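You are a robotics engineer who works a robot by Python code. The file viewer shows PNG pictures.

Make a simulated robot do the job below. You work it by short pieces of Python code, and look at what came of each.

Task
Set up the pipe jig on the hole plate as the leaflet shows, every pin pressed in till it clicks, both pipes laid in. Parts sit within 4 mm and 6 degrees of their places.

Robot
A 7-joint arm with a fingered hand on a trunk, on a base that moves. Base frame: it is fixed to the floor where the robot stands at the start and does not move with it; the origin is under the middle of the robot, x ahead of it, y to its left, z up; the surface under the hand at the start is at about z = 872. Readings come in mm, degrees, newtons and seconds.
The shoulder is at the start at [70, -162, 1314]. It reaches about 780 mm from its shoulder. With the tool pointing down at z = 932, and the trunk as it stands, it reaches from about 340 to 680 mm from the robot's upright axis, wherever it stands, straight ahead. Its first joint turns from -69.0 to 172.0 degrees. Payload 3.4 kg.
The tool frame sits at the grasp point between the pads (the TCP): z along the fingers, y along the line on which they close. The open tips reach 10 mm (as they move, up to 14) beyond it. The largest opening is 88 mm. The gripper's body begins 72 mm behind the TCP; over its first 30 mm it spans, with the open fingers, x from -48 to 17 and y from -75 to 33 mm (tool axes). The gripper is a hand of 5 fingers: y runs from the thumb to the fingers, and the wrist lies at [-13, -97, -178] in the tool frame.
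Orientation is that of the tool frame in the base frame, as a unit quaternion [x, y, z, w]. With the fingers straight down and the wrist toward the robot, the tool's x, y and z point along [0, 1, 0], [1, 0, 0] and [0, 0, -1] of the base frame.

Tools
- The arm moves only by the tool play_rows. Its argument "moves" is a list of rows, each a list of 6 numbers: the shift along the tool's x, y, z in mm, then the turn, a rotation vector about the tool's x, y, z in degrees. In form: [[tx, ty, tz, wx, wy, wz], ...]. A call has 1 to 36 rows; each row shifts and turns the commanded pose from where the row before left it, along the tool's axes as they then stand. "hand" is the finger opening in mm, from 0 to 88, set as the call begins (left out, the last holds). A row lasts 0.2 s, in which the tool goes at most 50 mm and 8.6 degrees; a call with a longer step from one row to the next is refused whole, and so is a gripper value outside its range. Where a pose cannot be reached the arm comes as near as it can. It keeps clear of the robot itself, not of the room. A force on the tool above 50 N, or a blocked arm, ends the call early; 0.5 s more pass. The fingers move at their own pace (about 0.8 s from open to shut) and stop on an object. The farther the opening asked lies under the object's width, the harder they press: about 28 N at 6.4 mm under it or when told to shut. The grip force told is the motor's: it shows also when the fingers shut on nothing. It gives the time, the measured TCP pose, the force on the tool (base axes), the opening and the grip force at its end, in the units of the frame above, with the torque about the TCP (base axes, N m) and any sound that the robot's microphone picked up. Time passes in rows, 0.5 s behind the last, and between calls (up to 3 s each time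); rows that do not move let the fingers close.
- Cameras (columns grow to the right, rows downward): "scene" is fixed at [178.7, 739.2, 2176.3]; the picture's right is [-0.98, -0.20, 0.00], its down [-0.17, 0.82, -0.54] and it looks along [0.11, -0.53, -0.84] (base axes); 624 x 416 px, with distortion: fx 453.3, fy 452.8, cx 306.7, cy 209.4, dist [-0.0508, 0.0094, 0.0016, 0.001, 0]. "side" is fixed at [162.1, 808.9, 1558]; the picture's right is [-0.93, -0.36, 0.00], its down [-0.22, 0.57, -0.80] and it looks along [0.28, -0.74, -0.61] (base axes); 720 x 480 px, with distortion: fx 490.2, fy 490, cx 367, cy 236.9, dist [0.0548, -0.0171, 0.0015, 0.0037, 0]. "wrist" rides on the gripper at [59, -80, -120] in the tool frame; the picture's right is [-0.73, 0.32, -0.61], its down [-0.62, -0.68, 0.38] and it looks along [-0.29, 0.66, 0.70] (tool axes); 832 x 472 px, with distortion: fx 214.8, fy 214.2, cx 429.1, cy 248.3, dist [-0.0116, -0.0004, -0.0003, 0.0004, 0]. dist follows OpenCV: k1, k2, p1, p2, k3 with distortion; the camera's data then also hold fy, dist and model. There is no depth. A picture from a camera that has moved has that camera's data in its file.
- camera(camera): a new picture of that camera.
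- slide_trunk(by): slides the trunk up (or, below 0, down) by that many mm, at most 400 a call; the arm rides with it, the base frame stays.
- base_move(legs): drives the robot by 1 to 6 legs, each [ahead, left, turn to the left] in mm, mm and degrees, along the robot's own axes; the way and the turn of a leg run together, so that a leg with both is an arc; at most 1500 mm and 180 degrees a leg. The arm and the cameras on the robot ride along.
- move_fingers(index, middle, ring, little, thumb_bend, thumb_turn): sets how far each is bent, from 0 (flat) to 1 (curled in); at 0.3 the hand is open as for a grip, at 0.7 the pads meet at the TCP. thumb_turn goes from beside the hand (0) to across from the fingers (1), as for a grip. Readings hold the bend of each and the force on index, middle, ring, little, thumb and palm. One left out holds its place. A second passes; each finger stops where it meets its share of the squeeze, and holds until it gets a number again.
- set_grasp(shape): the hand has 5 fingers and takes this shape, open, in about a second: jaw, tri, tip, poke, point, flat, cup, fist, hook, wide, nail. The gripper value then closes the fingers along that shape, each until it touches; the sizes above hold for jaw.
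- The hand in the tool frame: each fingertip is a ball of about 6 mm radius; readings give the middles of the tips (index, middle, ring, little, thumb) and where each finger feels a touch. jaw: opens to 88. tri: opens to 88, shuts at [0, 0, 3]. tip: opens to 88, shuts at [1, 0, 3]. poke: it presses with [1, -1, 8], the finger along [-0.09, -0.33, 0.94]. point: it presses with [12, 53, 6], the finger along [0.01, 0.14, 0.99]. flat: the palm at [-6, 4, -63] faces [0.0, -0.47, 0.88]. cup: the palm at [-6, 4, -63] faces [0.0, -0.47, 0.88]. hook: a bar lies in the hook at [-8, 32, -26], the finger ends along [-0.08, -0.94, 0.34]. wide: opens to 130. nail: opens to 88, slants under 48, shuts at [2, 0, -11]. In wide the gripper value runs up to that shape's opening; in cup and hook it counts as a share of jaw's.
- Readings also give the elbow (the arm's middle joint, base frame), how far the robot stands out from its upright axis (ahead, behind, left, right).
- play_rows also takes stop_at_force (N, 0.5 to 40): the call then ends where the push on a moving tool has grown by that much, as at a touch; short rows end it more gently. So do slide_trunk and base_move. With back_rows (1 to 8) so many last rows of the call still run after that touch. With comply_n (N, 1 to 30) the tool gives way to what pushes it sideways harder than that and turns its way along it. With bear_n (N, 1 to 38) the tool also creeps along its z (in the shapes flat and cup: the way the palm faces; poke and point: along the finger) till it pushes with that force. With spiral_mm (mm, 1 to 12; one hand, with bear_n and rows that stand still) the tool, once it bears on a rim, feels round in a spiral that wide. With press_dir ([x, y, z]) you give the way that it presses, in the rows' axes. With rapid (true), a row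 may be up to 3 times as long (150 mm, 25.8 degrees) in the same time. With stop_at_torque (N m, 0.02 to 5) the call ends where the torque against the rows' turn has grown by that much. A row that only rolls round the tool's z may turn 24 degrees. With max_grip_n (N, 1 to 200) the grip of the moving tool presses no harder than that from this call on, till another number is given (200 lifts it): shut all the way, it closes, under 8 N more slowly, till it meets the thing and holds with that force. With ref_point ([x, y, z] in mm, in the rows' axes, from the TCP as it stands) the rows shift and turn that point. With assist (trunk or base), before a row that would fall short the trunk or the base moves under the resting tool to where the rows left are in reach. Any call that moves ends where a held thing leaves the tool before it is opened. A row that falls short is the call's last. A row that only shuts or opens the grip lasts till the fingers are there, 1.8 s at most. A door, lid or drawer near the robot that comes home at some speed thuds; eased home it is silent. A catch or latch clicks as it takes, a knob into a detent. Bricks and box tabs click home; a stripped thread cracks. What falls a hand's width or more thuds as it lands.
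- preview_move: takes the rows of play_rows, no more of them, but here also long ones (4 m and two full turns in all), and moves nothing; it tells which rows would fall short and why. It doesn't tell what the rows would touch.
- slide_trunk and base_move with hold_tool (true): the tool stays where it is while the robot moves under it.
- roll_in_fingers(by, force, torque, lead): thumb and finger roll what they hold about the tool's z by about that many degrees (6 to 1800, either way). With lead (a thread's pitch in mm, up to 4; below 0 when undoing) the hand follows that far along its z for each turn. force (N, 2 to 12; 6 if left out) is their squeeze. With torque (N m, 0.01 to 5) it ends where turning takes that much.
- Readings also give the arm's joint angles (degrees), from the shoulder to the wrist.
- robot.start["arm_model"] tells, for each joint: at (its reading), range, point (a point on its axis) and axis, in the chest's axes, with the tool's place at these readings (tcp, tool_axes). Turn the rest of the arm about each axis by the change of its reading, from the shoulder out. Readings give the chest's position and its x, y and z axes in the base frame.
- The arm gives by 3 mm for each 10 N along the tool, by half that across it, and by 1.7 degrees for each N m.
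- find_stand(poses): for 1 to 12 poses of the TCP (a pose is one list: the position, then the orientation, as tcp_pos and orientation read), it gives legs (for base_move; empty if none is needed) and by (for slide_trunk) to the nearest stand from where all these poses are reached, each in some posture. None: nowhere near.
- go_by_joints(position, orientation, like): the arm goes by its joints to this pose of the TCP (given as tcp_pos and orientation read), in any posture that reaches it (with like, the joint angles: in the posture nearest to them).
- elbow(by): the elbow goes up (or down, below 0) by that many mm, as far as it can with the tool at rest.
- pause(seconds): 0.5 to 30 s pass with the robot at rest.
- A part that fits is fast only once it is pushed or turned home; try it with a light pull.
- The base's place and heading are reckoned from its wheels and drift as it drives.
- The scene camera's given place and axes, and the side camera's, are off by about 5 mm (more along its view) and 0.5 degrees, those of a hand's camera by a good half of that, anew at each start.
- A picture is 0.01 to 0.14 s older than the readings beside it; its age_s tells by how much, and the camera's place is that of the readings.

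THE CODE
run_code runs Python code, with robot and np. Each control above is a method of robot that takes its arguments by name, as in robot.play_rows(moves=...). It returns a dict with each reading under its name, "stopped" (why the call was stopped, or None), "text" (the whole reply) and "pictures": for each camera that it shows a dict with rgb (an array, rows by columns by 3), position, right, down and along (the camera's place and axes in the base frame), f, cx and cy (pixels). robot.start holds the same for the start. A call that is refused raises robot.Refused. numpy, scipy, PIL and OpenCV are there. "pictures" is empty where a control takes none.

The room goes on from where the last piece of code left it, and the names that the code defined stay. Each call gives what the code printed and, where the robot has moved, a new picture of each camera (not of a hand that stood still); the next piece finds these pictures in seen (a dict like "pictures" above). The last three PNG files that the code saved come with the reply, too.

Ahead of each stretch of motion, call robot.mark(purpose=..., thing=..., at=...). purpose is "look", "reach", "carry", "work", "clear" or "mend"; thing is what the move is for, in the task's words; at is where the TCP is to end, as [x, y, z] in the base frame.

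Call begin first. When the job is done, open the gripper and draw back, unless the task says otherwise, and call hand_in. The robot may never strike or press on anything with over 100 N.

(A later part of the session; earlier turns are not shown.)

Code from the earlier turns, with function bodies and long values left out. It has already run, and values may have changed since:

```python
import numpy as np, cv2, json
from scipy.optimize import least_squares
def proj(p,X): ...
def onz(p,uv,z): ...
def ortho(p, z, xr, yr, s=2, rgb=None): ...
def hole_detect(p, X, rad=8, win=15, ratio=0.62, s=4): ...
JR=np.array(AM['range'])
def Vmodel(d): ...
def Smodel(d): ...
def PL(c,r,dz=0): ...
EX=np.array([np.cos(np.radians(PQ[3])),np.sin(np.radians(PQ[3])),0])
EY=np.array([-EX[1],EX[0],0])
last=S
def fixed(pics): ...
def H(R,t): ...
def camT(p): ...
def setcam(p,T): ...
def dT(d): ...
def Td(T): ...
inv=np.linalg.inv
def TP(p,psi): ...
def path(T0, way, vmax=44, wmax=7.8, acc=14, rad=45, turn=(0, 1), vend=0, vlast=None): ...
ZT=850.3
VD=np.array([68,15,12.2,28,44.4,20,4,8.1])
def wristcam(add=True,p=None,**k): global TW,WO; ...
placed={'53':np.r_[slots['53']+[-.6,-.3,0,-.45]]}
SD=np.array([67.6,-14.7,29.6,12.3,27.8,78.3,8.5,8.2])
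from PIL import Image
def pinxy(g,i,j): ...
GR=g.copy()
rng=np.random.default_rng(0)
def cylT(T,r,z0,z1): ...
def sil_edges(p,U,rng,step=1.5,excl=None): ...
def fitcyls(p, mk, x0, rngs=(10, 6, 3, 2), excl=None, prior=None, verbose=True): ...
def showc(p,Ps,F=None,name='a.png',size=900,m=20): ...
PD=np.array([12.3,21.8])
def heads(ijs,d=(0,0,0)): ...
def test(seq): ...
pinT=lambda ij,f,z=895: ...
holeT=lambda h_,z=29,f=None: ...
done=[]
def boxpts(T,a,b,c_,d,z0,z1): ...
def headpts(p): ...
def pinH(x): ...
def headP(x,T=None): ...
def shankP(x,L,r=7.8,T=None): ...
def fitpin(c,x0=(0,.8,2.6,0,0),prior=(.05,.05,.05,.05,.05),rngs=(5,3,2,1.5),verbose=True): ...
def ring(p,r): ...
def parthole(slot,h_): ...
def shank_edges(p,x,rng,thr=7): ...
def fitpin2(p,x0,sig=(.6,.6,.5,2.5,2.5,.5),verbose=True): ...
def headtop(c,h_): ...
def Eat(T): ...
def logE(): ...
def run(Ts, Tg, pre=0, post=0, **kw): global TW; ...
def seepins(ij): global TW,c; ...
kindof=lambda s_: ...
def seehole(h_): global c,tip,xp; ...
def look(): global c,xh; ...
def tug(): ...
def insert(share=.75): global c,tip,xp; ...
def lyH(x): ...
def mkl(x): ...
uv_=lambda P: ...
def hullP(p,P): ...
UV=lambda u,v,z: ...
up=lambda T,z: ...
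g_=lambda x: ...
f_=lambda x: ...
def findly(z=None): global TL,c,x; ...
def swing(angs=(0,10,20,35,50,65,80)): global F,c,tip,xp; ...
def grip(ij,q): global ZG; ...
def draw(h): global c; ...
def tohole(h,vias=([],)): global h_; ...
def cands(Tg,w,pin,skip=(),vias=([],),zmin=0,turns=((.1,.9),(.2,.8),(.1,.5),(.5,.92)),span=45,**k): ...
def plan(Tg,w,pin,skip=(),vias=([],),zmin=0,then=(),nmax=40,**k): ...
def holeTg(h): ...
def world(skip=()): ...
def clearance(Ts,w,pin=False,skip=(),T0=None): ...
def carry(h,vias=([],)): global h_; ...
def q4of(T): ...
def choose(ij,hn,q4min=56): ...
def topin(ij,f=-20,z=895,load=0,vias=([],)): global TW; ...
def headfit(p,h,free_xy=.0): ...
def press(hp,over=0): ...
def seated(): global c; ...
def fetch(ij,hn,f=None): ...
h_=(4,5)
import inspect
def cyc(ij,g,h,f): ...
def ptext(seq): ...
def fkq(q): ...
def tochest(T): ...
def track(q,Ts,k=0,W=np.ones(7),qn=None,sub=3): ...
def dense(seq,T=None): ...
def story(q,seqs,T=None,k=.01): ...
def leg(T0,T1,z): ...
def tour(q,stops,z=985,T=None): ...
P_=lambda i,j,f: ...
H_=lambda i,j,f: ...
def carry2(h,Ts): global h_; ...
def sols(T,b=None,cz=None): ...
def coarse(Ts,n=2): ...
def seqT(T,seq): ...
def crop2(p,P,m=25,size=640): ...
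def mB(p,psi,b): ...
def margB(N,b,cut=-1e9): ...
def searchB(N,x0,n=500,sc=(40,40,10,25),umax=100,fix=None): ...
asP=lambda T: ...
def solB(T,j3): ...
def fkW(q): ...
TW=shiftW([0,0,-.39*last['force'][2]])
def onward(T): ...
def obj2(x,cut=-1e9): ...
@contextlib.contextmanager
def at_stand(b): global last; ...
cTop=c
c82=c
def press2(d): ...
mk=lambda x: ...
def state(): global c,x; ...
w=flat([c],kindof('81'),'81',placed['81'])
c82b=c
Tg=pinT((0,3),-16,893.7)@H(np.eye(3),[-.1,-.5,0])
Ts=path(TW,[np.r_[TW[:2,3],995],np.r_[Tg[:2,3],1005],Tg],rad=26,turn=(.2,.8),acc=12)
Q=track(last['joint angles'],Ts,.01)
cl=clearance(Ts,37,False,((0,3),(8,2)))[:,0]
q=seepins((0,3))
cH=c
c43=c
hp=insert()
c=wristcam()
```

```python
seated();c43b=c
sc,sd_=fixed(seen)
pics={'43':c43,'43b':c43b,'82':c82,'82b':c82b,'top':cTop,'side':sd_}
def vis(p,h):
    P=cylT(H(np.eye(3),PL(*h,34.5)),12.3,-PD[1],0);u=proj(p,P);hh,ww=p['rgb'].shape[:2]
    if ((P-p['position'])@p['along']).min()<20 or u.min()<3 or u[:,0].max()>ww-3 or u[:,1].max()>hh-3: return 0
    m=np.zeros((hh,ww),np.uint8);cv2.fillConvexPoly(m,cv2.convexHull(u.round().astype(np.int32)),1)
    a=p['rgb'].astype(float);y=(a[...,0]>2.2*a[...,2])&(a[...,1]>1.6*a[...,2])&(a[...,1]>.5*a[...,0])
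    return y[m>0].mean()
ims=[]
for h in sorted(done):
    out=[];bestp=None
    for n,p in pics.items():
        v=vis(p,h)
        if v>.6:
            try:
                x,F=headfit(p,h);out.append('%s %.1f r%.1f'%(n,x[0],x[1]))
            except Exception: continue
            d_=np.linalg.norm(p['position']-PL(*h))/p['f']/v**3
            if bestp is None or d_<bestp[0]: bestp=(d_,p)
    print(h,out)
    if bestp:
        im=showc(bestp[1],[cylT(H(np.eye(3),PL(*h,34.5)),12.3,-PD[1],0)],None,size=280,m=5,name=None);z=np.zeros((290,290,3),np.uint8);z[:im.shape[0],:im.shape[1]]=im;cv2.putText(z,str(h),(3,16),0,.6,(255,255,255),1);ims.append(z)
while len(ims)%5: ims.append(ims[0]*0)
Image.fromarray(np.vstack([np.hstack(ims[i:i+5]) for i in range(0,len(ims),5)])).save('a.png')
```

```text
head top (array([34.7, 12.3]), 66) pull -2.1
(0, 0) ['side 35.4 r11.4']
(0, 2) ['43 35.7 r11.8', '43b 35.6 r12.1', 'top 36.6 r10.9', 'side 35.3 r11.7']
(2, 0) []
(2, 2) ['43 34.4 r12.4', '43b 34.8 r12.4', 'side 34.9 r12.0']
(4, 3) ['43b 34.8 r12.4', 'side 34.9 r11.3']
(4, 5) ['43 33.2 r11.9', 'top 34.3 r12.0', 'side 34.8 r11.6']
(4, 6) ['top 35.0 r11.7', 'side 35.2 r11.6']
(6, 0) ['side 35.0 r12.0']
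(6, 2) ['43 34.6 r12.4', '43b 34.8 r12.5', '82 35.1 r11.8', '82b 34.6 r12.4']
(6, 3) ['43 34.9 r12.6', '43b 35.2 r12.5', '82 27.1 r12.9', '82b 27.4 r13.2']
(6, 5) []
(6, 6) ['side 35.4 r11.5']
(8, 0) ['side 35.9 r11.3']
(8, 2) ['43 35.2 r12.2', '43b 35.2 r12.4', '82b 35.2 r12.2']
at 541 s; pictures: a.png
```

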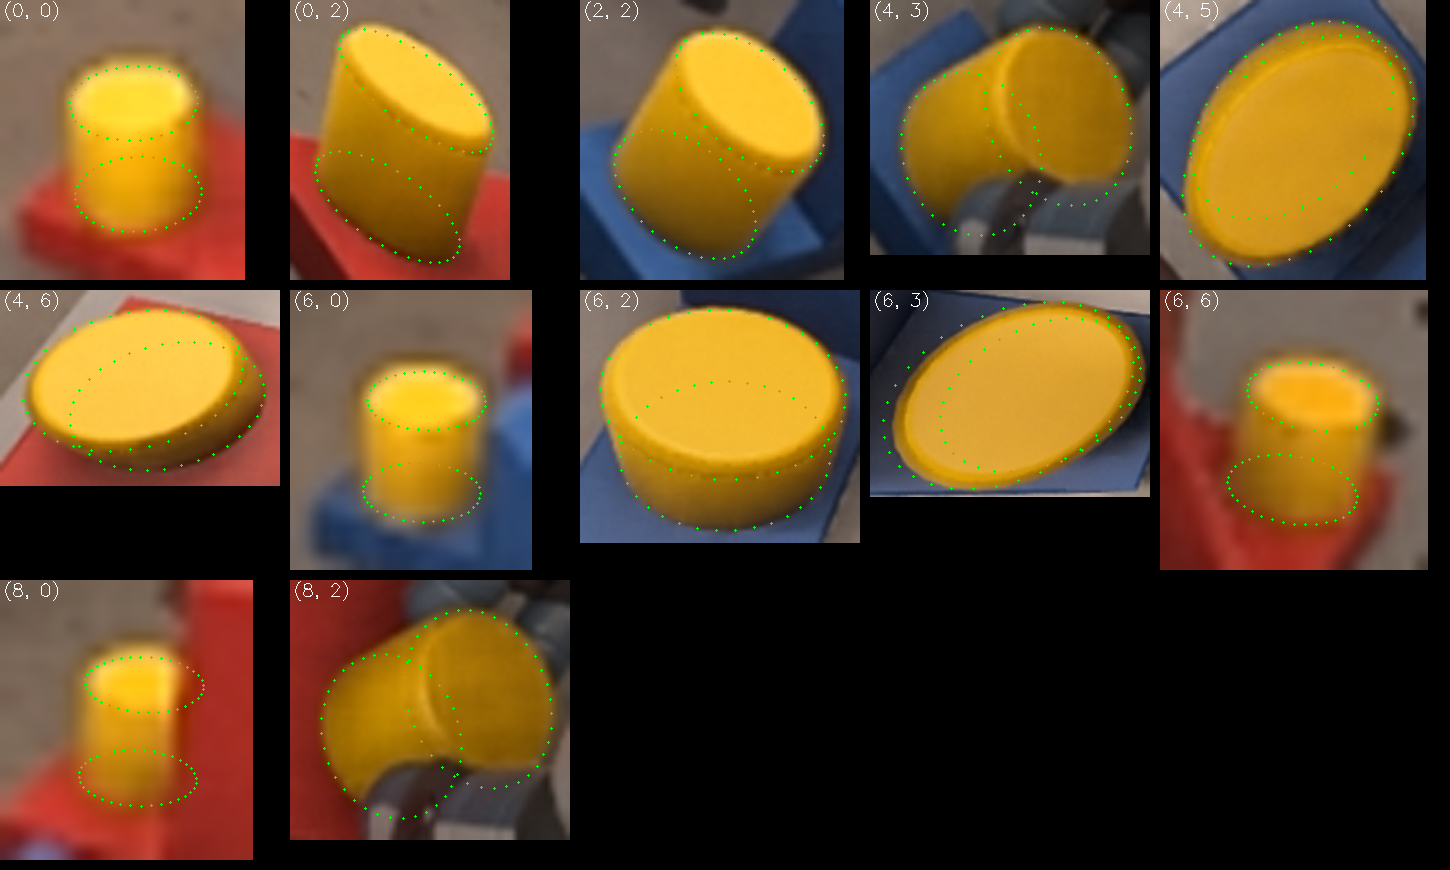

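```python
from scipy.ndimage import map_coordinates,gaussian_filter
def pipeT(x):
    # centre, yaw of the axis, pitch -> frame with z along the axis
    a,b=np.radians(x[3]),np.radians(x[4]);ax=np.array([np.cos(a)*np.cos(b),np.sin(a)*np.cos(b),np.sin(b)]);e1=np.cross([0,0,1],ax);e1/=np.linalg.norm(e1)
    return H(np.c_[e1,np.cross(ax,e1),ax],x[:3])
def pipe_outline(p,T,r,L,n=40,ne=17):
    # silhouette lines and the outer halves of both end circles, with a second point set that lies just inside
    C=(inv(T)@np.r_[p['position'],1])[:3];d=np.linalg.norm(C[:2]);a0=np.arctan2(C[1],C[0]);da=np.arccos(min(r/d,1));P=[];Qi=[];K=[]
    for k,s in enumerate((1,-1)):
        a=a0+s*da;z=np.linspace(-L/2+6,L/2-6,n);P.append(np.c_[np.full(n,r*np.cos(a)),np.full(n,r*np.sin(a)),z]);Qi.append(P[-1]+[0,0,1]);K+=[k]*n
    for k,s in enumerate((1,-1)):
        facing=s*C[2]>L/2
        a=a0+np.pi+np.linspace(-1,1,ne)*(np.pi-da-.25) if facing else a0+np.linspace(-1,1,ne)*(da-.25)
        f=lambda a:np.c_[r*np.cos(a),r*np.sin(a),np.full(ne,s*L/2)];P.append(f(a));Qi.append(f(a+.02));K+=[2+k]*ne
    W=lambda A:np.vstack(A)@T[:3,:3].T+T[:3,3]
    return W(P),W(Qi),np.array(K)
def pipe_edges(p,T,r,L,rg,mask=None,thr=2.5):
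    P,Q,K=pipe_outline(p,T,r,L);u=proj(p,P);t=proj(p,Q)-u;t/=np.linalg.norm(t,axis=1)[:,None]+1e-9;nr=np.c_[-t[:,1],t[:,0]]
    if 'g3' not in p: a=p['rgb'].astype(float);p['g3']=[gaussian_filter(v,.6) for v in (a.mean(2),(a[...,2]-a[...,0])*2.5)]
    hh,ww=p['rgb'].shape[:2];s=np.arange(-rg,rg+.01,.25);out=[]
    for i in range(len(u)):
        if not(4<u[i,0]<ww-5 and 4<u[i,1]<hh-5) or (P[i]-p['position'])@p['along']<30: continue
        if mask is not None and mask[int(u[i,1]),int(u[i,0])]: continue
        pts=u[i]+s[:,None,None]*nr[i]+np.array([-1,0,1])[None,:,None]*t[i]*(1 if K[i]<2 else .4)
        g=np.sqrt(sum(np.gradient(map_coordinates(G,[pts[...,1],pts[...,0]],order=1).mean(1),s)**2 for G in p['g3']))
        j=np.argmax(g*np.exp(-(s/(rg*1.3))**2))
        if g[j]<thr or j in(0,len(s)-1): continue
        w=np.clip(g[max(j-3,0):j+4]-.6*g[j],0,None);sj=(w@s[max(j-3,0):j+4])/w.sum()
        out.append((i,u[i]+sj*nr[i],nr[i]))
    return out
def fitpipe(ps,x0,prior,rngs=(5,3,2,1.5),masks=None,cons=None,wts=None):
    # x: centre (3), yaw, pitch, radius, length
    x=np.array(x0,float);x0=x.copy();masks=masks or [None]*len(ps);wts=wts or [1]*len(ps)
    for rg in rngs:
        E=[pipe_edges(p,pipeT(x),x[5],x[6],rg,m) for p,m in zip(ps,masks)]
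        def res(x):
            o=[]
            for p,e,w in zip(ps,E,wts):
                if not e: continue
                u=proj(p,pipe_outline(p,pipeT(x),x[5],x[6])[0]);d=np.array([(u[i]-m)@n for i,m,n in e]);fs=max(.3,rg/6);o.append(w*np.sign(d)*fs*np.sqrt(np.log1p((d/fs)**2)))
            return np.concatenate(o+[(x-x0)*prior]+([cons(x)] if cons else []))
        s=least_squares(res,x);x=s.x
    sd=np.sqrt(np.diag(inv(s.jac.T@s.jac)))*.4;print('pipe',x.round(2),'sd',sd.round(2),'n',[len(e) for e in E],'mad %.2f'%np.median(np.abs(s.fun)))
    return x,E
def showpipe(ps,x,E,name,size=760):
    ims=[]
    for p,e in zip(ps,E):
        P=pipe_outline(p,pipeT(x),x[5],x[6])[0];u=proj(p,P);hh,ww=p['rgb'].shape[:2];k=(u[:,0]>0)&(u[:,0]<ww)&(u[:,1]>0)&(u[:,1]<hh)&((P-p['position'])@p['along']>30)
        if k.sum()<3: continue
        im=showc(p,[np.repeat(P[k],2,0)],[[m for _,m,_ in e]],size=size,m=8,name=None);z=np.zeros((size+4,size+4,3),np.uint8);z[:im.shape[0],:im.shape[1]]=im;ims.append(z)
    while len(ims)%2: ims.append(ims[0]*0)
    Image.fromarray(np.vstack([np.hstack(ims[i:i+2]) for i in range(0,len(ims),2)])).save(name)
# the hand's own outline in wrist pictures
HM=np.zeros((472,832),np.uint8);cv2.fillPoly(HM,[np.array([(392,270),(415,245),(445,215),(490,192),(560,205),(665,232),(780,198),(832,198),(832,472),(600,472),(583,395),(520,325),(450,345),(395,320)])],1)
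sc0,sd0=fixed(robot.start['pictures'])
xl0=np.r_[np.array([637.9,-318.7,869.5])-EY*167,-102.14+180,0,19,335]
ps=[c82,c82b,sd0,sc0];xl,E=fitpipe(ps,xl0,np.array([.01,.01,.01,.01,30,.01,.01]),masks=[HM,HM,None,None],cons=lambda x:np.array([(x[2]-x[5]-ZT)*5]),rngs=(7,5,3,2,1.5))
showpipe(ps,xl,E,'a.png')
```

```text
pipe [ 598.05 -488.54  868.15   80.38   -0.     17.88  346.1 ] sd [0.17 0.37 0.09 0.08 0.01 0.07 0.73] n [79, 87, 111, 114] mad 0.32
at 541 s; pictures: a.png
```

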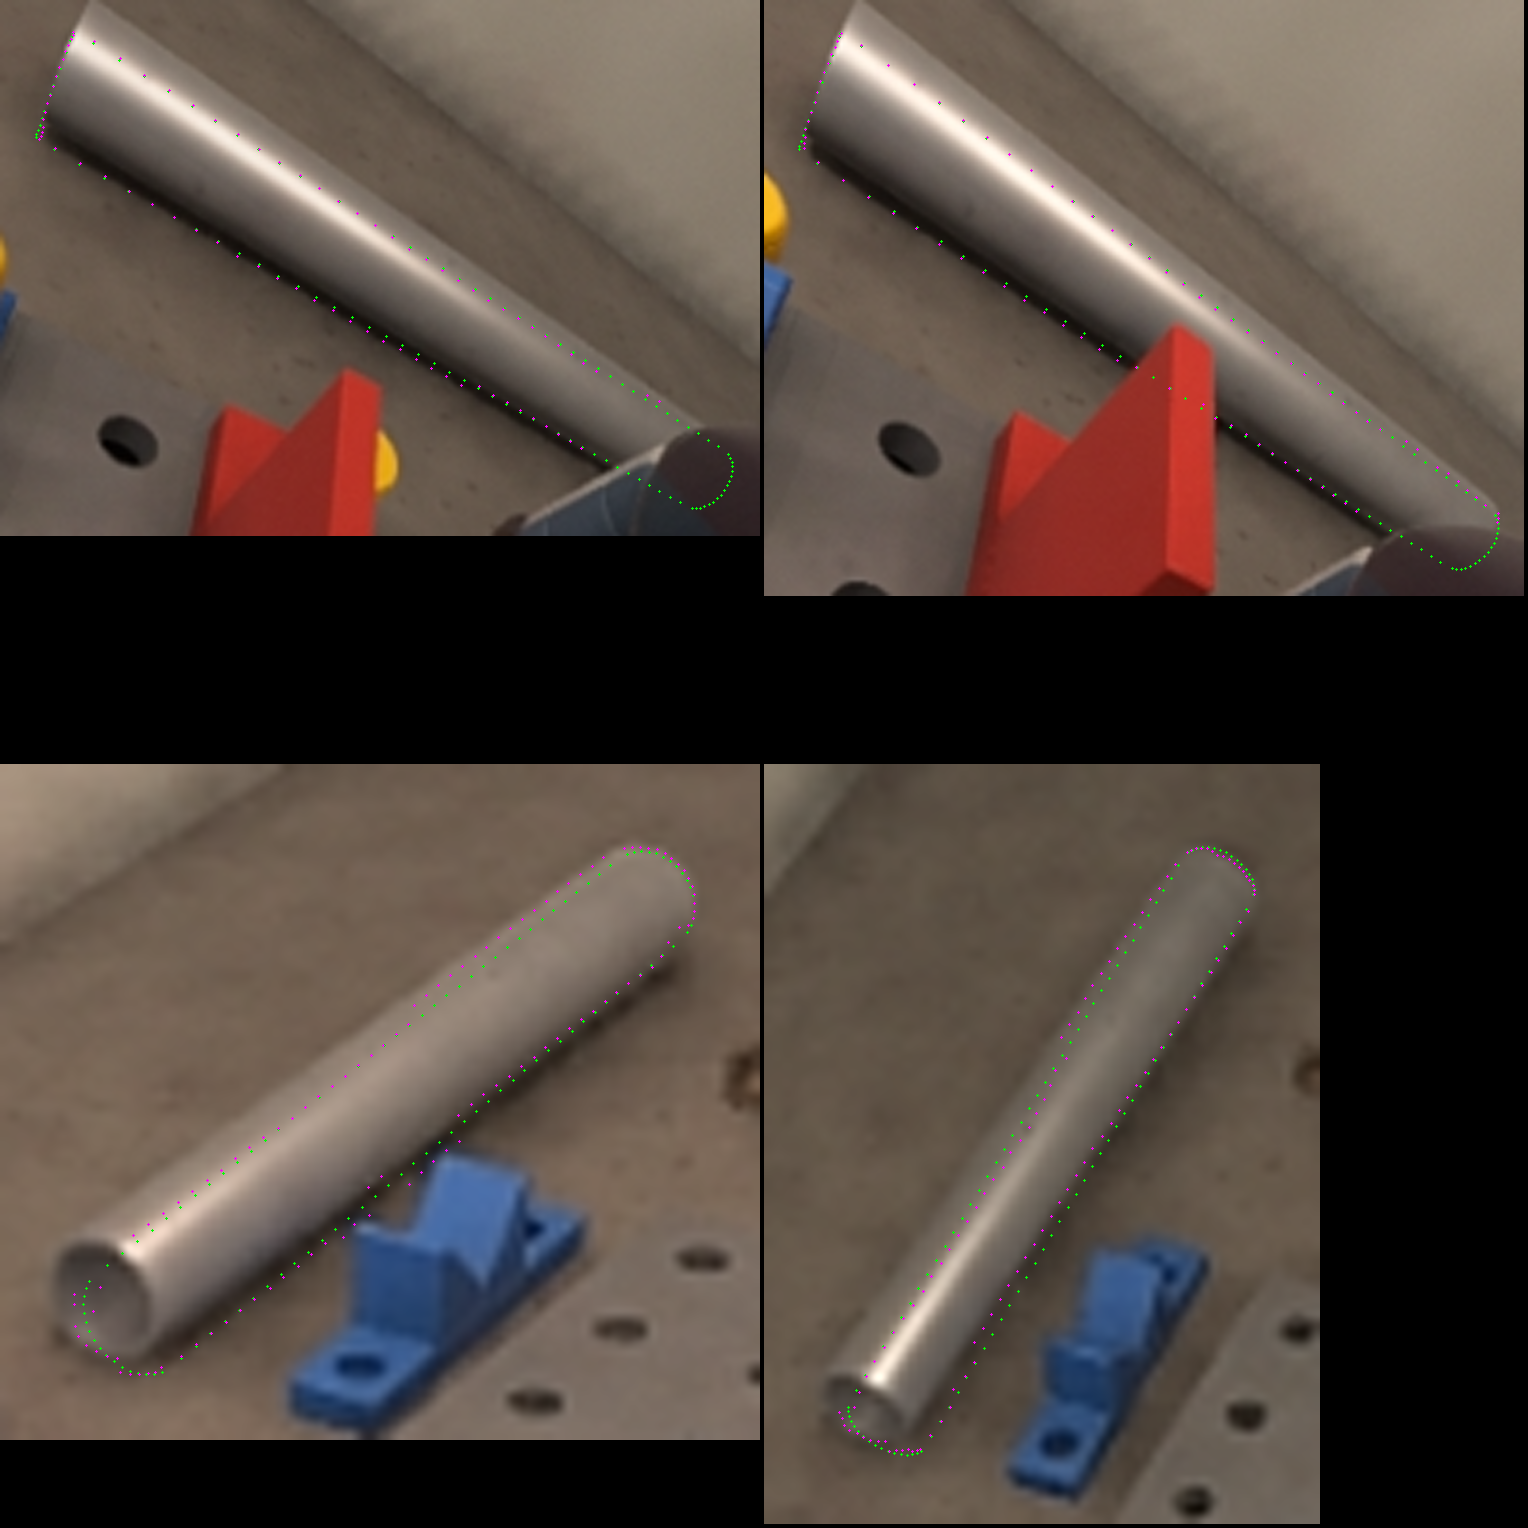

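```python
def chroma(p):
    a=gaussian_filter(p['rgb'].astype(float),(.6,.6,0));return np.log((a[...,2]+6)/(a[...,0]+6))
ims=[]
for p,box in ((c82b,(310,40,550,220)),(cH,(300,0,540,180)),(sd0,(335,100,495,220)),(sc0,(225,70,345,160))):
    x0,y0,x1,y1=box;g=chroma(p)[y0:y1,x0:x1];g=np.clip((g+.45)/.45,0,1)*255
    ims.append(np.vstack([cv2.resize(np.dstack([g]*3).astype(np.uint8),(640,480),interpolation=cv2.INTER_CUBIC),cv2.resize(np.clip(p['rgb'][y0:y1,x0:x1]*1.4,0,255).astype(np.uint8),(640,480),interpolation=cv2.INTER_CUBIC)]))
Image.fromarray(np.hstack(ims[:2])).save('a.png');Image.fromarray(np.hstack(ims[2:])).save('b.png')
```

```text
at 541 s; pictures: a.png, b.png
```

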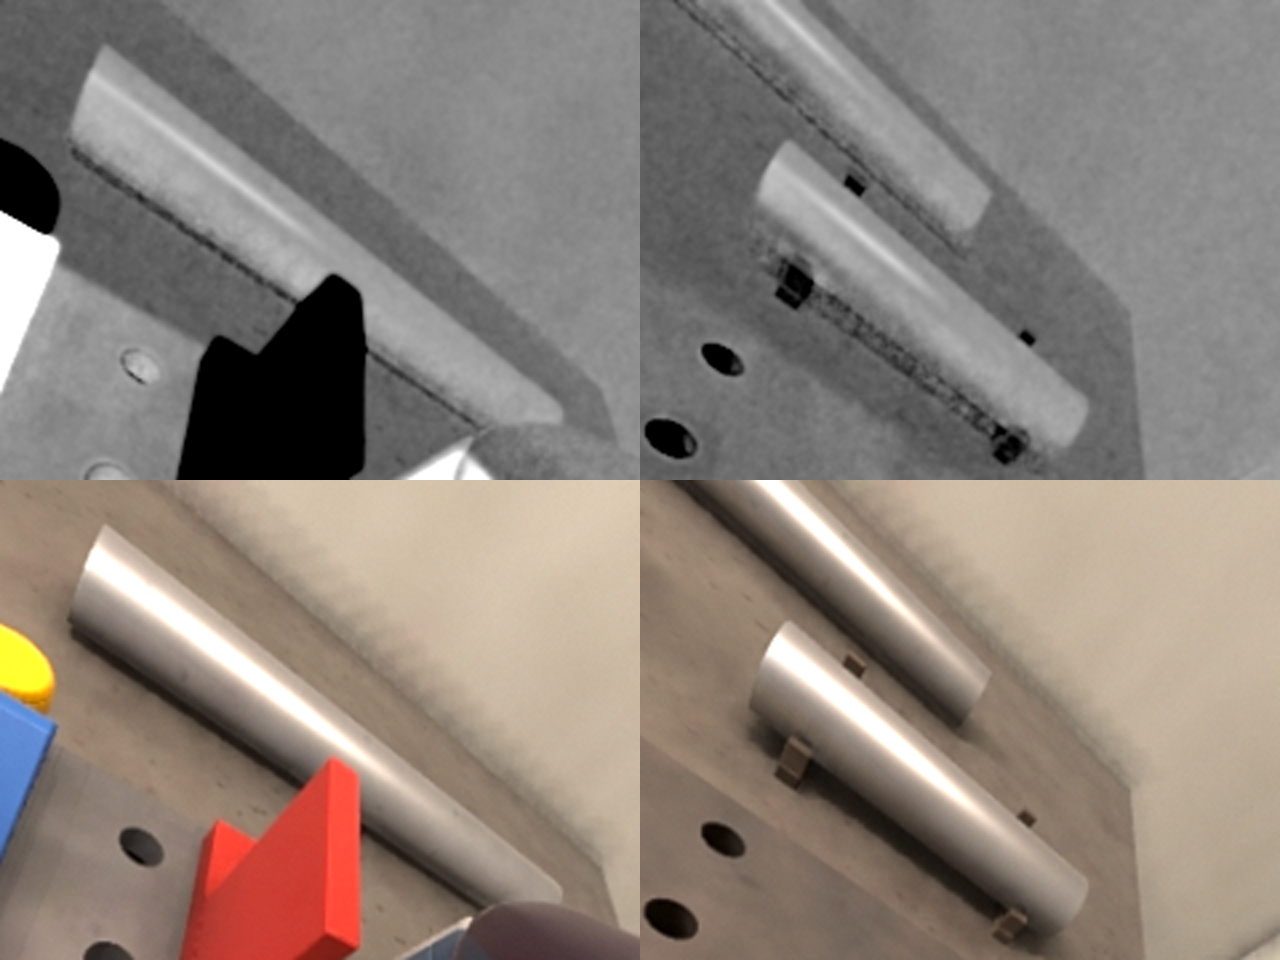

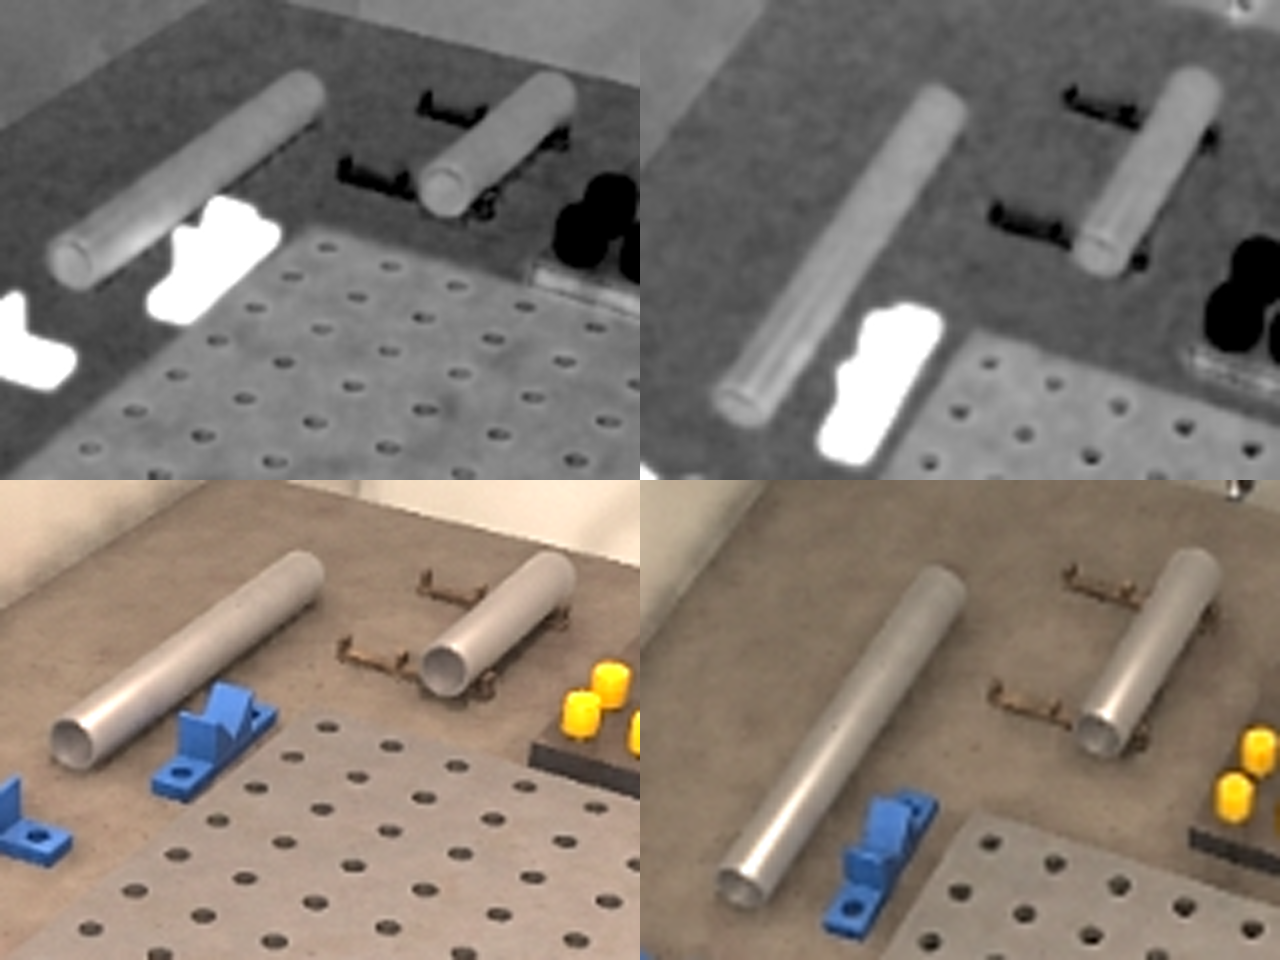

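```python
def pipe_edges(p,T,r,L,rg,mask=None,thr=.018):
    P,Q,K=pipe_outline(p,T,r,L);u=proj(p,P);t=proj(p,Q)-u;t/=np.linalg.norm(t,axis=1)[:,None]+1e-9;nr=np.c_[-t[:,1],t[:,0]]
    z=(P-T[:3,3])@T[:3,2];ins=T[:3,3]+np.outer(np.clip(z,-L/2+12,L/2-12),T[:3,2]);nr*=np.sign(((proj(p,ins)-u)*nr).sum(1))[:,None]
    if 'ch' not in p: p['ch']=chroma(p)
    G=p['ch'];hh,ww=G.shape;s=np.arange(-rg,rg+.01,.25);out=[]
    for i in range(len(u)):
        if not(4<u[i,0]<ww-5 and 4<u[i,1]<hh-5) or (P[i]-p['position'])@p['along']<30: continue
        if mask is not None and mask[int(u[i,1]),int(u[i,0])]: continue
        pts=u[i]+s[:,None,None]*nr[i]+np.array([-1.5,0,1.5])[None,:,None]*t[i]*(1 if K[i]<2 else .4)
        v=map_coordinates(G,[pts[...,1],pts[...,0]],order=1).mean(1)
        if v.min()<-.6 or v.max()>.05: continue
        g=np.gradient(gaussian_filter(np.clip(v,-.33,-.13),1.5),s);j=np.argmax(g*np.exp(-(s/(rg*1.5))**2))
        if g[j]<thr or j in(0,len(s)-1): continue
        w=np.clip(g[max(j-4,0):j+5]-.5*g[j],0,None);sj=(w@s[max(j-4,0):j+5])/w.sum()
        out.append((i,u[i]+sj*nr[i],nr[i]))
    return out
def locH(p,holes,zh=872.):
    c_=p;guess=camT(p)
    for it in range(2):
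        use=[]
        for ij in holes:
            X=np.r_[pinxy(GR,*ij),zh];h=hole_detect(c_,X,win=18 if it==0 else 13,s=4)
            if h and 6.8<h[2]<9.5: use.append((X,h[0],h[2]))
        X=np.array([u[0] for u in use]);uv=np.array([u[1] for u in use]);T0=camT(c_)
        s=least_squares(lambda d:np.r_[(proj(setcam(p,T0@dT(d)),X)-uv).ravel(),Td(inv(guess)@T0@dT(d))*[.05,.05,.05,.4,.4,.4]],np.zeros(6),loss='soft_l1',f_scale=.4);c_=setcam(p,T0@dT(s.x))
    print('holder locate',len(use),np.round([u[2] for u in use],1),'med %.2f'%np.median(np.abs(s.fun[:-6])),Td(inv(guess)@camT(c_)));return c_
allH=[(i,j) for i in range(4) for j in range(4)]
cH2=locH(cH,[h for h in allH if h!=(0,3)]);cSP2=locH(cSP,[h for h in allH if h[0]>1 or h in((1,0),(1,1))])
ps=[c82,c82b,cH2,sd0,sc0,cSP2];mk_=[HM,HM,HM,None,None,HM]
xl,E=fitpipe(ps,np.r_[np.array([637.9,-318.7,870])-EY*167,77.86,0,19.5,335],np.array([.01,.01,.01,.01,30,.01,.01]),masks=mk_,cons=lambda x:np.array([(x[2]-x[5]-ZT)*2]),rngs=(5,3,2,2))
showpipe(ps,xl,E,'a.png',size=620)
```

```text
holder locate 13 [8.3 8.3 8.2 8.3 8.2 8.2 8.2 8.2 8.2 8.1 8.2 8.2 8.1] med 0.04 [ 0.6  -1.06 -1.49 -0.19  0.3   0.35]
holder locate 8 [8.4 7.7 8.3 8.2 8.  8.1 8.3 8.2] med 0.10 [ 0.92  0.   -0.66  0.08 -0.61  0.05]
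pipe [ 603.22 -484.76  870.94   77.96    0.01   21.2   336.36] sd [0.17 0.11 0.11 0.06 0.01 0.05 0.2 ] n [82, 87, 45, 110, 114, 26] mad 0.18
at 541 s; pictures: a.png
```

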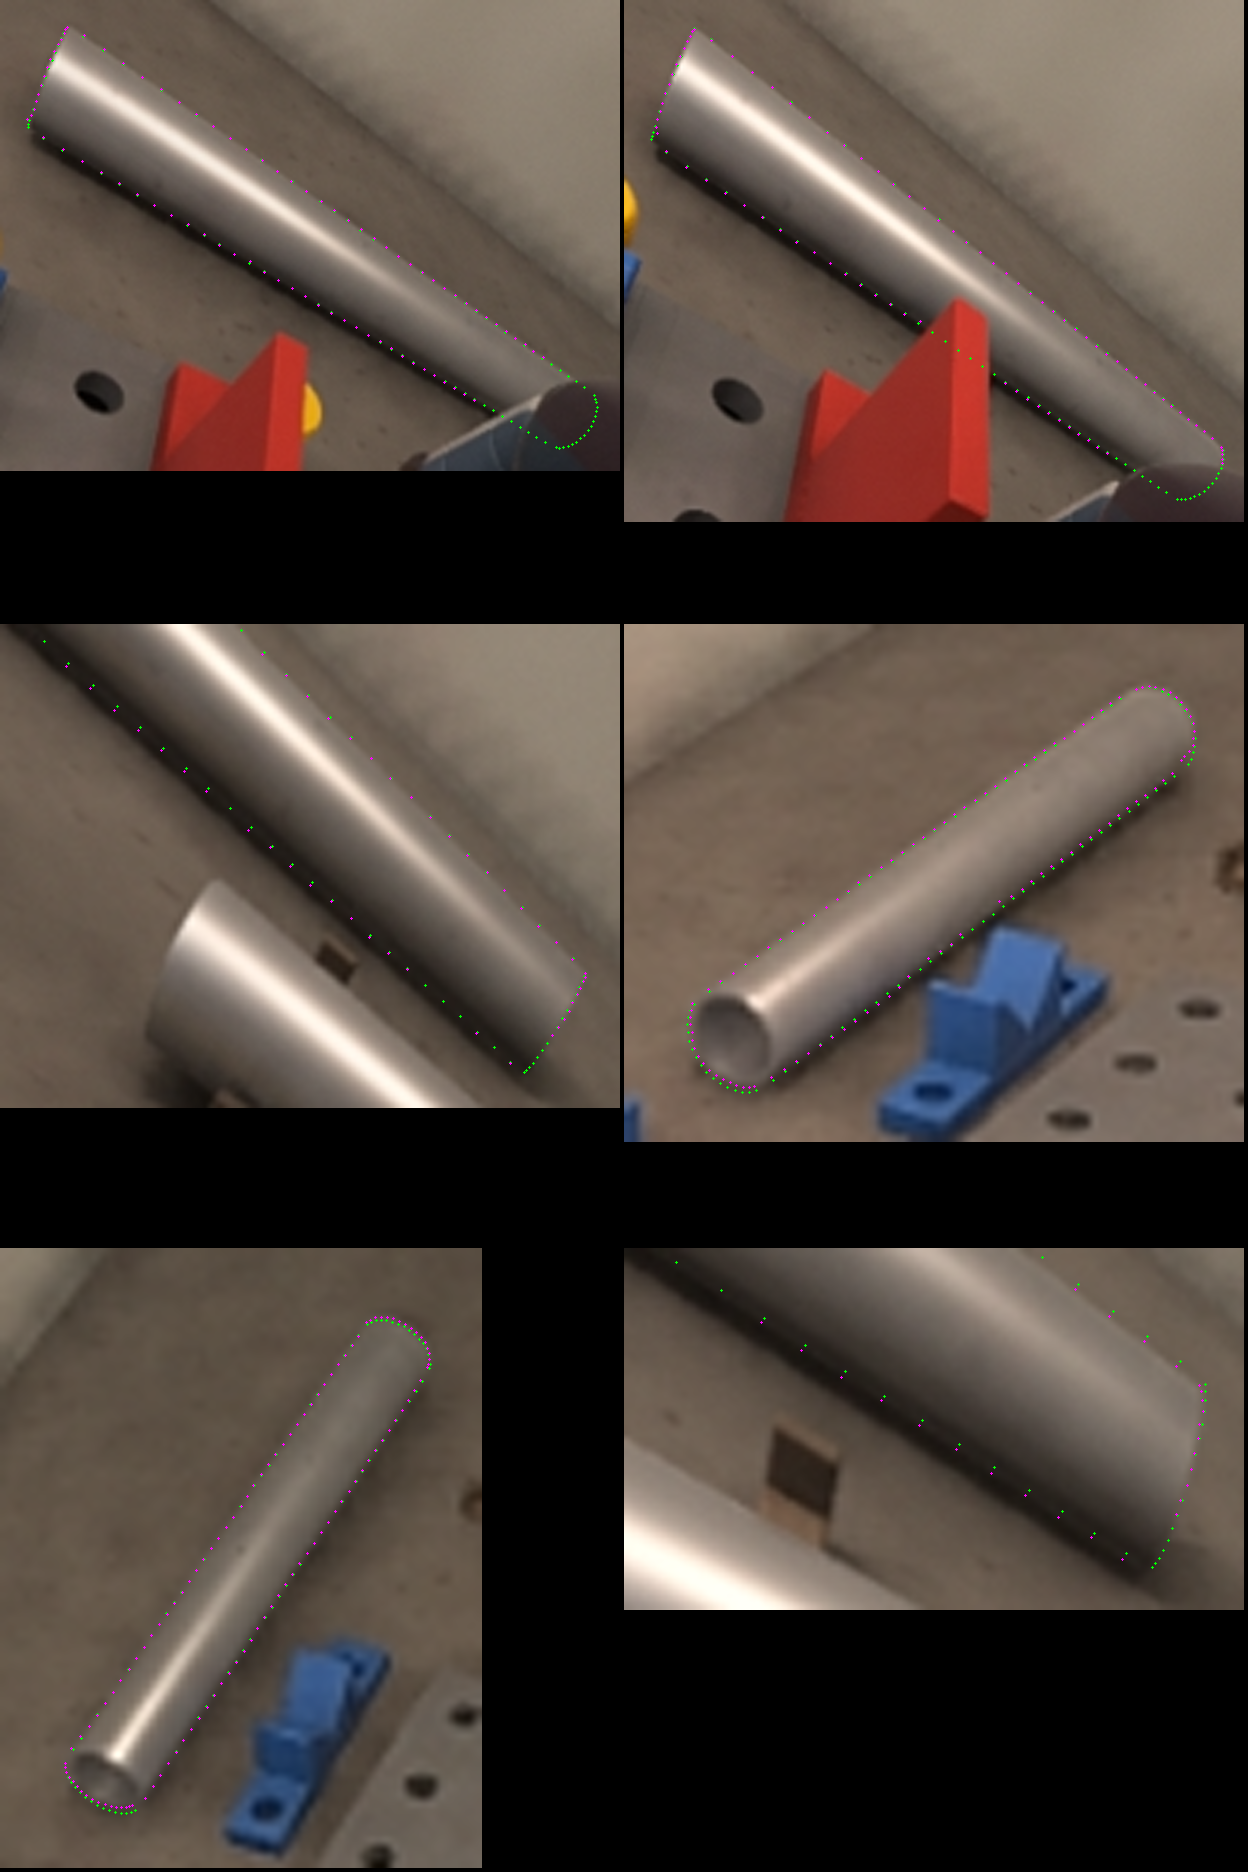

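```python
ps=[cH2,cSP2,sd0,sc0];mk_=[HM,HM,None,None]
xs,E=fitpipe(ps,np.r_[np.array([415.9,-512.7,877.8])-EY*96,77.86,0,20.5,192],np.array([.01,.01,.01,.01,3,.01,.01]),masks=mk_,rngs=(6,4,3,2,2))
showpipe(ps,xs,E,'a.png',size=620)
print('uv',uv_(xs[:3]),uv_(xl[:3]))
o=ortho(cSP2,856,(330,520),(-760,-480),3);Image.fromarray(o).save('b.png')
for k in placed: print(k,uv_(placed[k][:3]).round(1),placed[k][3].round(1))
```

```text
pipe [ 396.07 -605.58  878.57   77.92    0.1    21.05  195.41] sd [0.18 0.14 0.14 0.15 0.09 0.06 0.29] n [94, 106, 114, 114] mad 0.24
uv [ 124.14 -429.37  878.57] [ 301.24 -267.69  870.94]
53 [ -0.4 -49.9 884.7] 77.7
61 [100.1 -99.4 884.7] -12.0
21 [ 99.7 100.  884.7] -12.7
55 [-99.9 -49.7 884.7] 77.5
01 [ 99.6 200.6 884.7] 166.9
56 [-150.6  -49.9  884.7] -101.9
81 [  99.9 -199.6  884.7] -12.2
at 541 s; pictures: a.png, b.png
```

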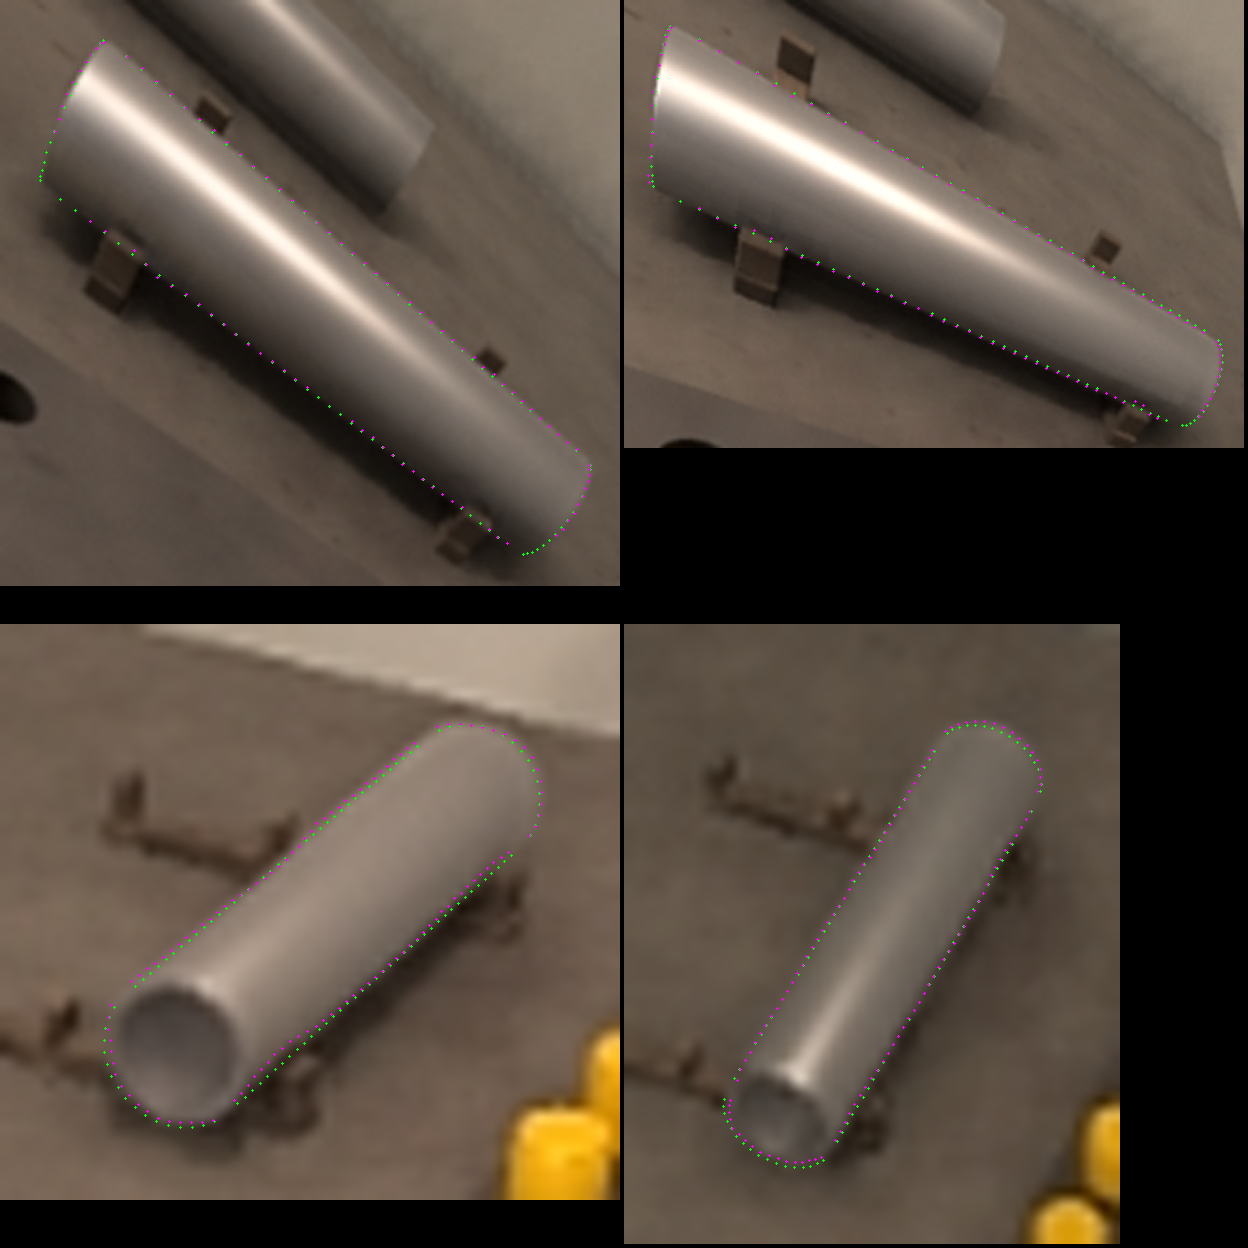

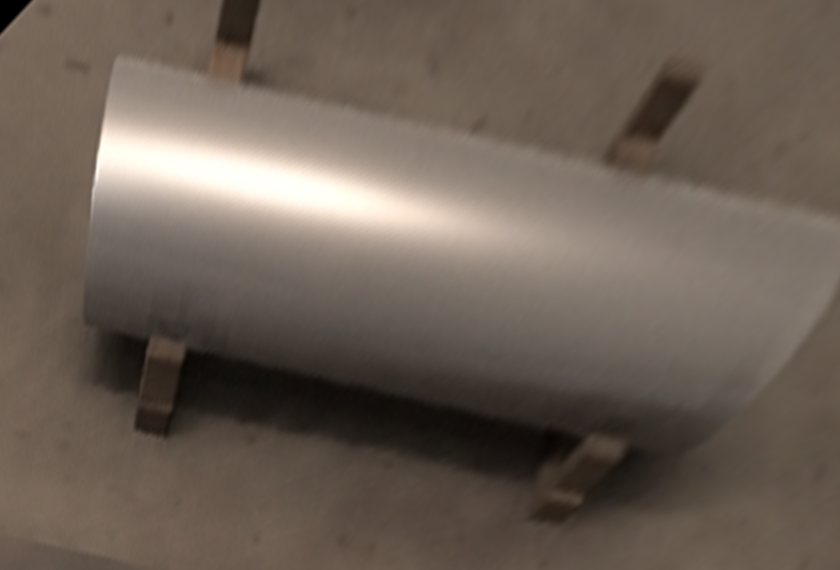

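```python
import linecache,re
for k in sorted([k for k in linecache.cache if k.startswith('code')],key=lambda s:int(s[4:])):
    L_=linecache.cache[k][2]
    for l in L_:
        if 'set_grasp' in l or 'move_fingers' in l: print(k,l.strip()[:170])
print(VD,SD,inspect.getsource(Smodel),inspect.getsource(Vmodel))
print(robot.start['shape'] if 'shape' in robot.start else None)
```

```text
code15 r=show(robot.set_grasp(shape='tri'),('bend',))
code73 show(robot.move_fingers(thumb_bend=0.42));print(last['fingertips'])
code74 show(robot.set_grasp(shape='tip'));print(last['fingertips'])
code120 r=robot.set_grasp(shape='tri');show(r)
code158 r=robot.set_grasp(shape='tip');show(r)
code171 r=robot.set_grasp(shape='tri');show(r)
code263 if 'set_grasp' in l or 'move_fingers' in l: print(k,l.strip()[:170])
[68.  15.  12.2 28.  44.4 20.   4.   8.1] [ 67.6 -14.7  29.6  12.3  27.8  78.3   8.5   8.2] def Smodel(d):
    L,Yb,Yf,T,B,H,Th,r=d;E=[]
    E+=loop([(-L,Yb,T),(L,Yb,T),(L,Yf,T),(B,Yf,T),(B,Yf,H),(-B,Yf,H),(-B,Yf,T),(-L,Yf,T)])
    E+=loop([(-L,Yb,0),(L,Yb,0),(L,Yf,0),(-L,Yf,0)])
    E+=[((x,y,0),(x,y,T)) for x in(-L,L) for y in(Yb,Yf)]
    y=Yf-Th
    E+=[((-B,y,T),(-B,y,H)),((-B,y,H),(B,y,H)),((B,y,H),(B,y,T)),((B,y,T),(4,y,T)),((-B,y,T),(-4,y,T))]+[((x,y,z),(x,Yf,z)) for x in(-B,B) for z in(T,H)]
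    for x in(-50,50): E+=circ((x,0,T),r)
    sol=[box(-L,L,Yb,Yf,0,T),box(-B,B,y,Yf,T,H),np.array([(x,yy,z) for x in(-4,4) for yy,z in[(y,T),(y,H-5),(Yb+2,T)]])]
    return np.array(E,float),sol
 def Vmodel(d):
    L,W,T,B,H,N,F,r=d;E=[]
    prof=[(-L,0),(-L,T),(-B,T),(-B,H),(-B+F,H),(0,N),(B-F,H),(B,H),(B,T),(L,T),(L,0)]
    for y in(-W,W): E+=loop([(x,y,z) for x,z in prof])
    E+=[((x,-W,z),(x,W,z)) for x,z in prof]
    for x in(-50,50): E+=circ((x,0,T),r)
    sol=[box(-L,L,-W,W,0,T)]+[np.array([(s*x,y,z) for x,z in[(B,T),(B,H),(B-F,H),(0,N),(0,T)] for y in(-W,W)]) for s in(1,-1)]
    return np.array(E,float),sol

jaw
at 541 s; pictures: none, as the robot has not moved
```

```python
RP=20.2;LL=334.5;LS=194.;ZV=20+RP*2**.5
LPc=np.r_[xl[:2],ZT+RP];SPc=np.r_[xs[:2],878.5]
T_LP=TP(LPc+EY*4-[0,0,2],xl[3]-90);T_LPto=TP(PL(4,1,ZV-2)+EY*4,-12.14)
T_SP=TP(SPc+EY*27-[0,0,2],xs[3]-90);T_SPto=TP(PL(5,3,ZV-2)-EX*47.2,77.86)
NP2=[asP(T) for T in (T_LP,up(T_LP,120),up(T_LPto,70),T_LPto,T_SP,up(T_SP,110),up(T_SPto,70),T_SPto)]+[((330,-400,1000),33)]
def objs(b,cut=-1e9,lam=0): return margB(NP2,b,cut)-lam*np.hypot(b[0]-58,b[1]+11)
for lam in (0,.02,.04):
    best=np.array((-60,-250,5,1270.));bm=objs(best,lam=lam)
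    for i in range(700):
        b=best+rng.normal(size=4)*np.array((40,40,10,25))*(1 if i<300 else .3)
        if b[:2]@EX[:2]>100 or not 1150<b[3]<1450: continue
        m=objs(b,bm,lam)
        if m>bm: best,bm=b,m
    print(lam,best.round(),[round(mB(p,s,best)[0]) for p,s in NP2])
sc,sd_=fixed(seen)
for uv in ((263,53),(80,293),(283,395)): print(uv,onz(sc,np.array([uv],float),ZT).round(0),uv_(onz(sc,np.array([uv],float),ZT)[0]).round(0))
for uv in ((393,96),(590,143)): print(uv,onz(sd_,np.array([uv],float),ZT).round(0),uv_(onz(sd_,np.array([uv],float),ZT)[0]).round(0))
```

```text
0 [ -88. -146.    6. 1151.] [15, 21, 17, 16, 32, 26, 15, 16, 16]
0.02 [ -10. -133.  -22. 1151.] [16, 22, 19, 18, 38, 30, 16, 17, 16]
0.04 [  51.  -93.  -38. 1151.] [14, 20, 16, 15, 35, 33, 13, 14, 20]
(263, 53) [[ 712. -893.  850.]] [ 493. -644.  850.]
(80, 293) [[988. 349. 850.]] [502. 628. 850.]
(283, 395) [[289. 513. 850.]] [-216.  642.  850.]
(393, 96) [[ 712. -902.  850.]] [ 495. -653.  850.]
(590, 143) [[  16. -752.  850.]] [-217. -652.  850.]
at 541 s; pictures: none, as the robot has not moved
```

```python
def pipe_tour(b,q=None,verbose=False):
    with at_stand(b):
        Cw=H(np.array(last['chest axes']).T,last['chest position']);T0=up(T_LP,70)
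        mm,Q,el=sols(T0);k=np.where((mm>5)&(Q[:,5]<-10)&(Q[:,1]<85))[0]
        if not len(k): return None
        q=Q[k[np.argmin(np.abs(Q[k,2]-(10 if q is None else q)))]]
        out=[]
        for nm,seq in (('LP',[T_LP]),('LPto',leg(T_LP,T_LPto,1000)),('SP',leg(T_LPto,T_SP,1000)),('SPto',leg(T_SP,T_SPto,1000)),('away',[up(T_SPto,70)])):
            Qs=track(q,dense(seq,T0),.01);q=Qs[-1,:7];T0=seq[-1]
            m=np.minimum(Qs[:,:7]-JR[:,0],JR[:,1]-Qs[:,:7]);m[:,3]=np.minimum(m[:,3],Qs[:,3]-25)
            E=np.array([fkq(x[:7])[3][3] for x in Qs[::2]])@Cw[:3,:3].T+Cw[:3,3]
            out.append((m.min(),Qs[:,7].max(),E[:,2].min()))
            if verbose: print('  %-5s'%nm,q.round(0),'margin %.0f (j%d)'%(m.min(),m.min(0).argmin()+1),'err %.0f'%Qs[:,7].max(),'elbow lowest',E[E[:,2].argmin()].round(0),'min|j6| %.0f'%np.abs(Qs[:,5]).min())
        return np.array(out)
for lo in (1250,1300,1340):
    best=np.array((-60,-250,5,lo+10.));bm=objs(best,lam=.01)
    for i in range(600):
        b=best+rng.normal(size=4)*np.array((40,40,10,25))*(1 if i<300 else .3)
        if b[:2]@EX[:2]>100 or not lo<=b[3]<1450: continue
        m=objs(b,bm,.01)
        if m>bm: best,bm=b,m
    print(lo,best.round(),[round(mB(p,s,best)[0]) for p,s in NP2]);pipe_tour(best,verbose=True)
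```

```text
1250 [ -65. -185.   16. 1310.] [12, 37, 12, 14, 38, 23, 12, 21, 12]
  LP    [ 34.  29.   6.  42.  18. -46.   3.] margin 17 (j4) err 0 elbow lowest [ 248. -428. 1102.] min|j6| 46
  LPto  [  71.   36. -105.  102.   31.  -78.  111.] margin 0 (j6) err 19 elbow lowest [ 224. -456. 1097.] min|j6| 51
  SP    [  46.   86. -102.   91.    2.  -21.  112.] margin 0 (j6) err 5 elbow lowest [ 330. -411. 1226.] min|j6| 21
  SPto  [ 34.  61. -69. 123.  54. -43.  -2.] margin 12 (j4) err 0 elbow lowest [ 220. -541. 1182.] min|j6| 22
  away  [ 42.  65. -65. 132.  61. -51.   2.] margin 12 (j4) err 0 elbow lowest [ 221. -541. 1183.] min|j6| 45
1300 [ -16. -159.   -5. 1305.] [12, 36, 14, 13, 36, 37, 13, 21, 12]
  LP    [ 42.   9.   8.  42.   6. -48.  -7.] margin 17 (j4) err 0 elbow lowest [ 257. -392. 1093.] min|j6| 48
  LPto  [  74.   16. -111.  101.   32.  -78.  110.] margin 0 (j6) err 30 elbow lowest [ 222. -412. 1069.] min|j6| 54
  SP    [ 48.  72. -90.  91.  27. -26.  71.] margin 0 (j6) err 3 elbow lowest [ 327. -412. 1222.] min|j6| 26
  SPto  [ 49.  45. -86. 123.  56. -47.  -6.] margin 12 (j4) err 0 elbow lowest [ 210. -541. 1161.] min|j6| 29
  away  [ 58.  47. -83. 132.  63. -55.  -0.] margin 12 (j4) err 0 elbow lowest [ 210. -541. 1162.] min|j6| 50
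1340 [  14. -161.   -5. 1351.] [13, 36, 12, 12, 36, 36, 12, 23, 12]
  LP    [ 36.  10.   5.  43.   9. -43.  -6.] margin 18 (j4) err 0 elbow lowest [ 256. -398. 1113.] min|j6| 43
  LPto  [  1. -19. -19. 100. -32. -72.  22.] margin 0 (j2) err 36 elbow lowest [ 170. -295. 1059.] min|j6| 49
  SP    [ -6.  31.  10.  88.  34. -51.  -3.] margin 0 (j2) err 45 elbow lowest [ 125. -373. 1049.] min|j6| 51
  SPto  [ 24.  42. -66. 121.  49. -55. -18.] margin 12 (j4) err 0 elbow lowest [  52. -501. 1096.] min|j6| 53
  away  [ 33.  44. -66. 132.  53. -63.  -9.] margin 12 (j4) err 0 elbow lowest [ 173. -526. 1137.] min|j6| 58
at 541 s; pictures: none, as the robot has not moved
```

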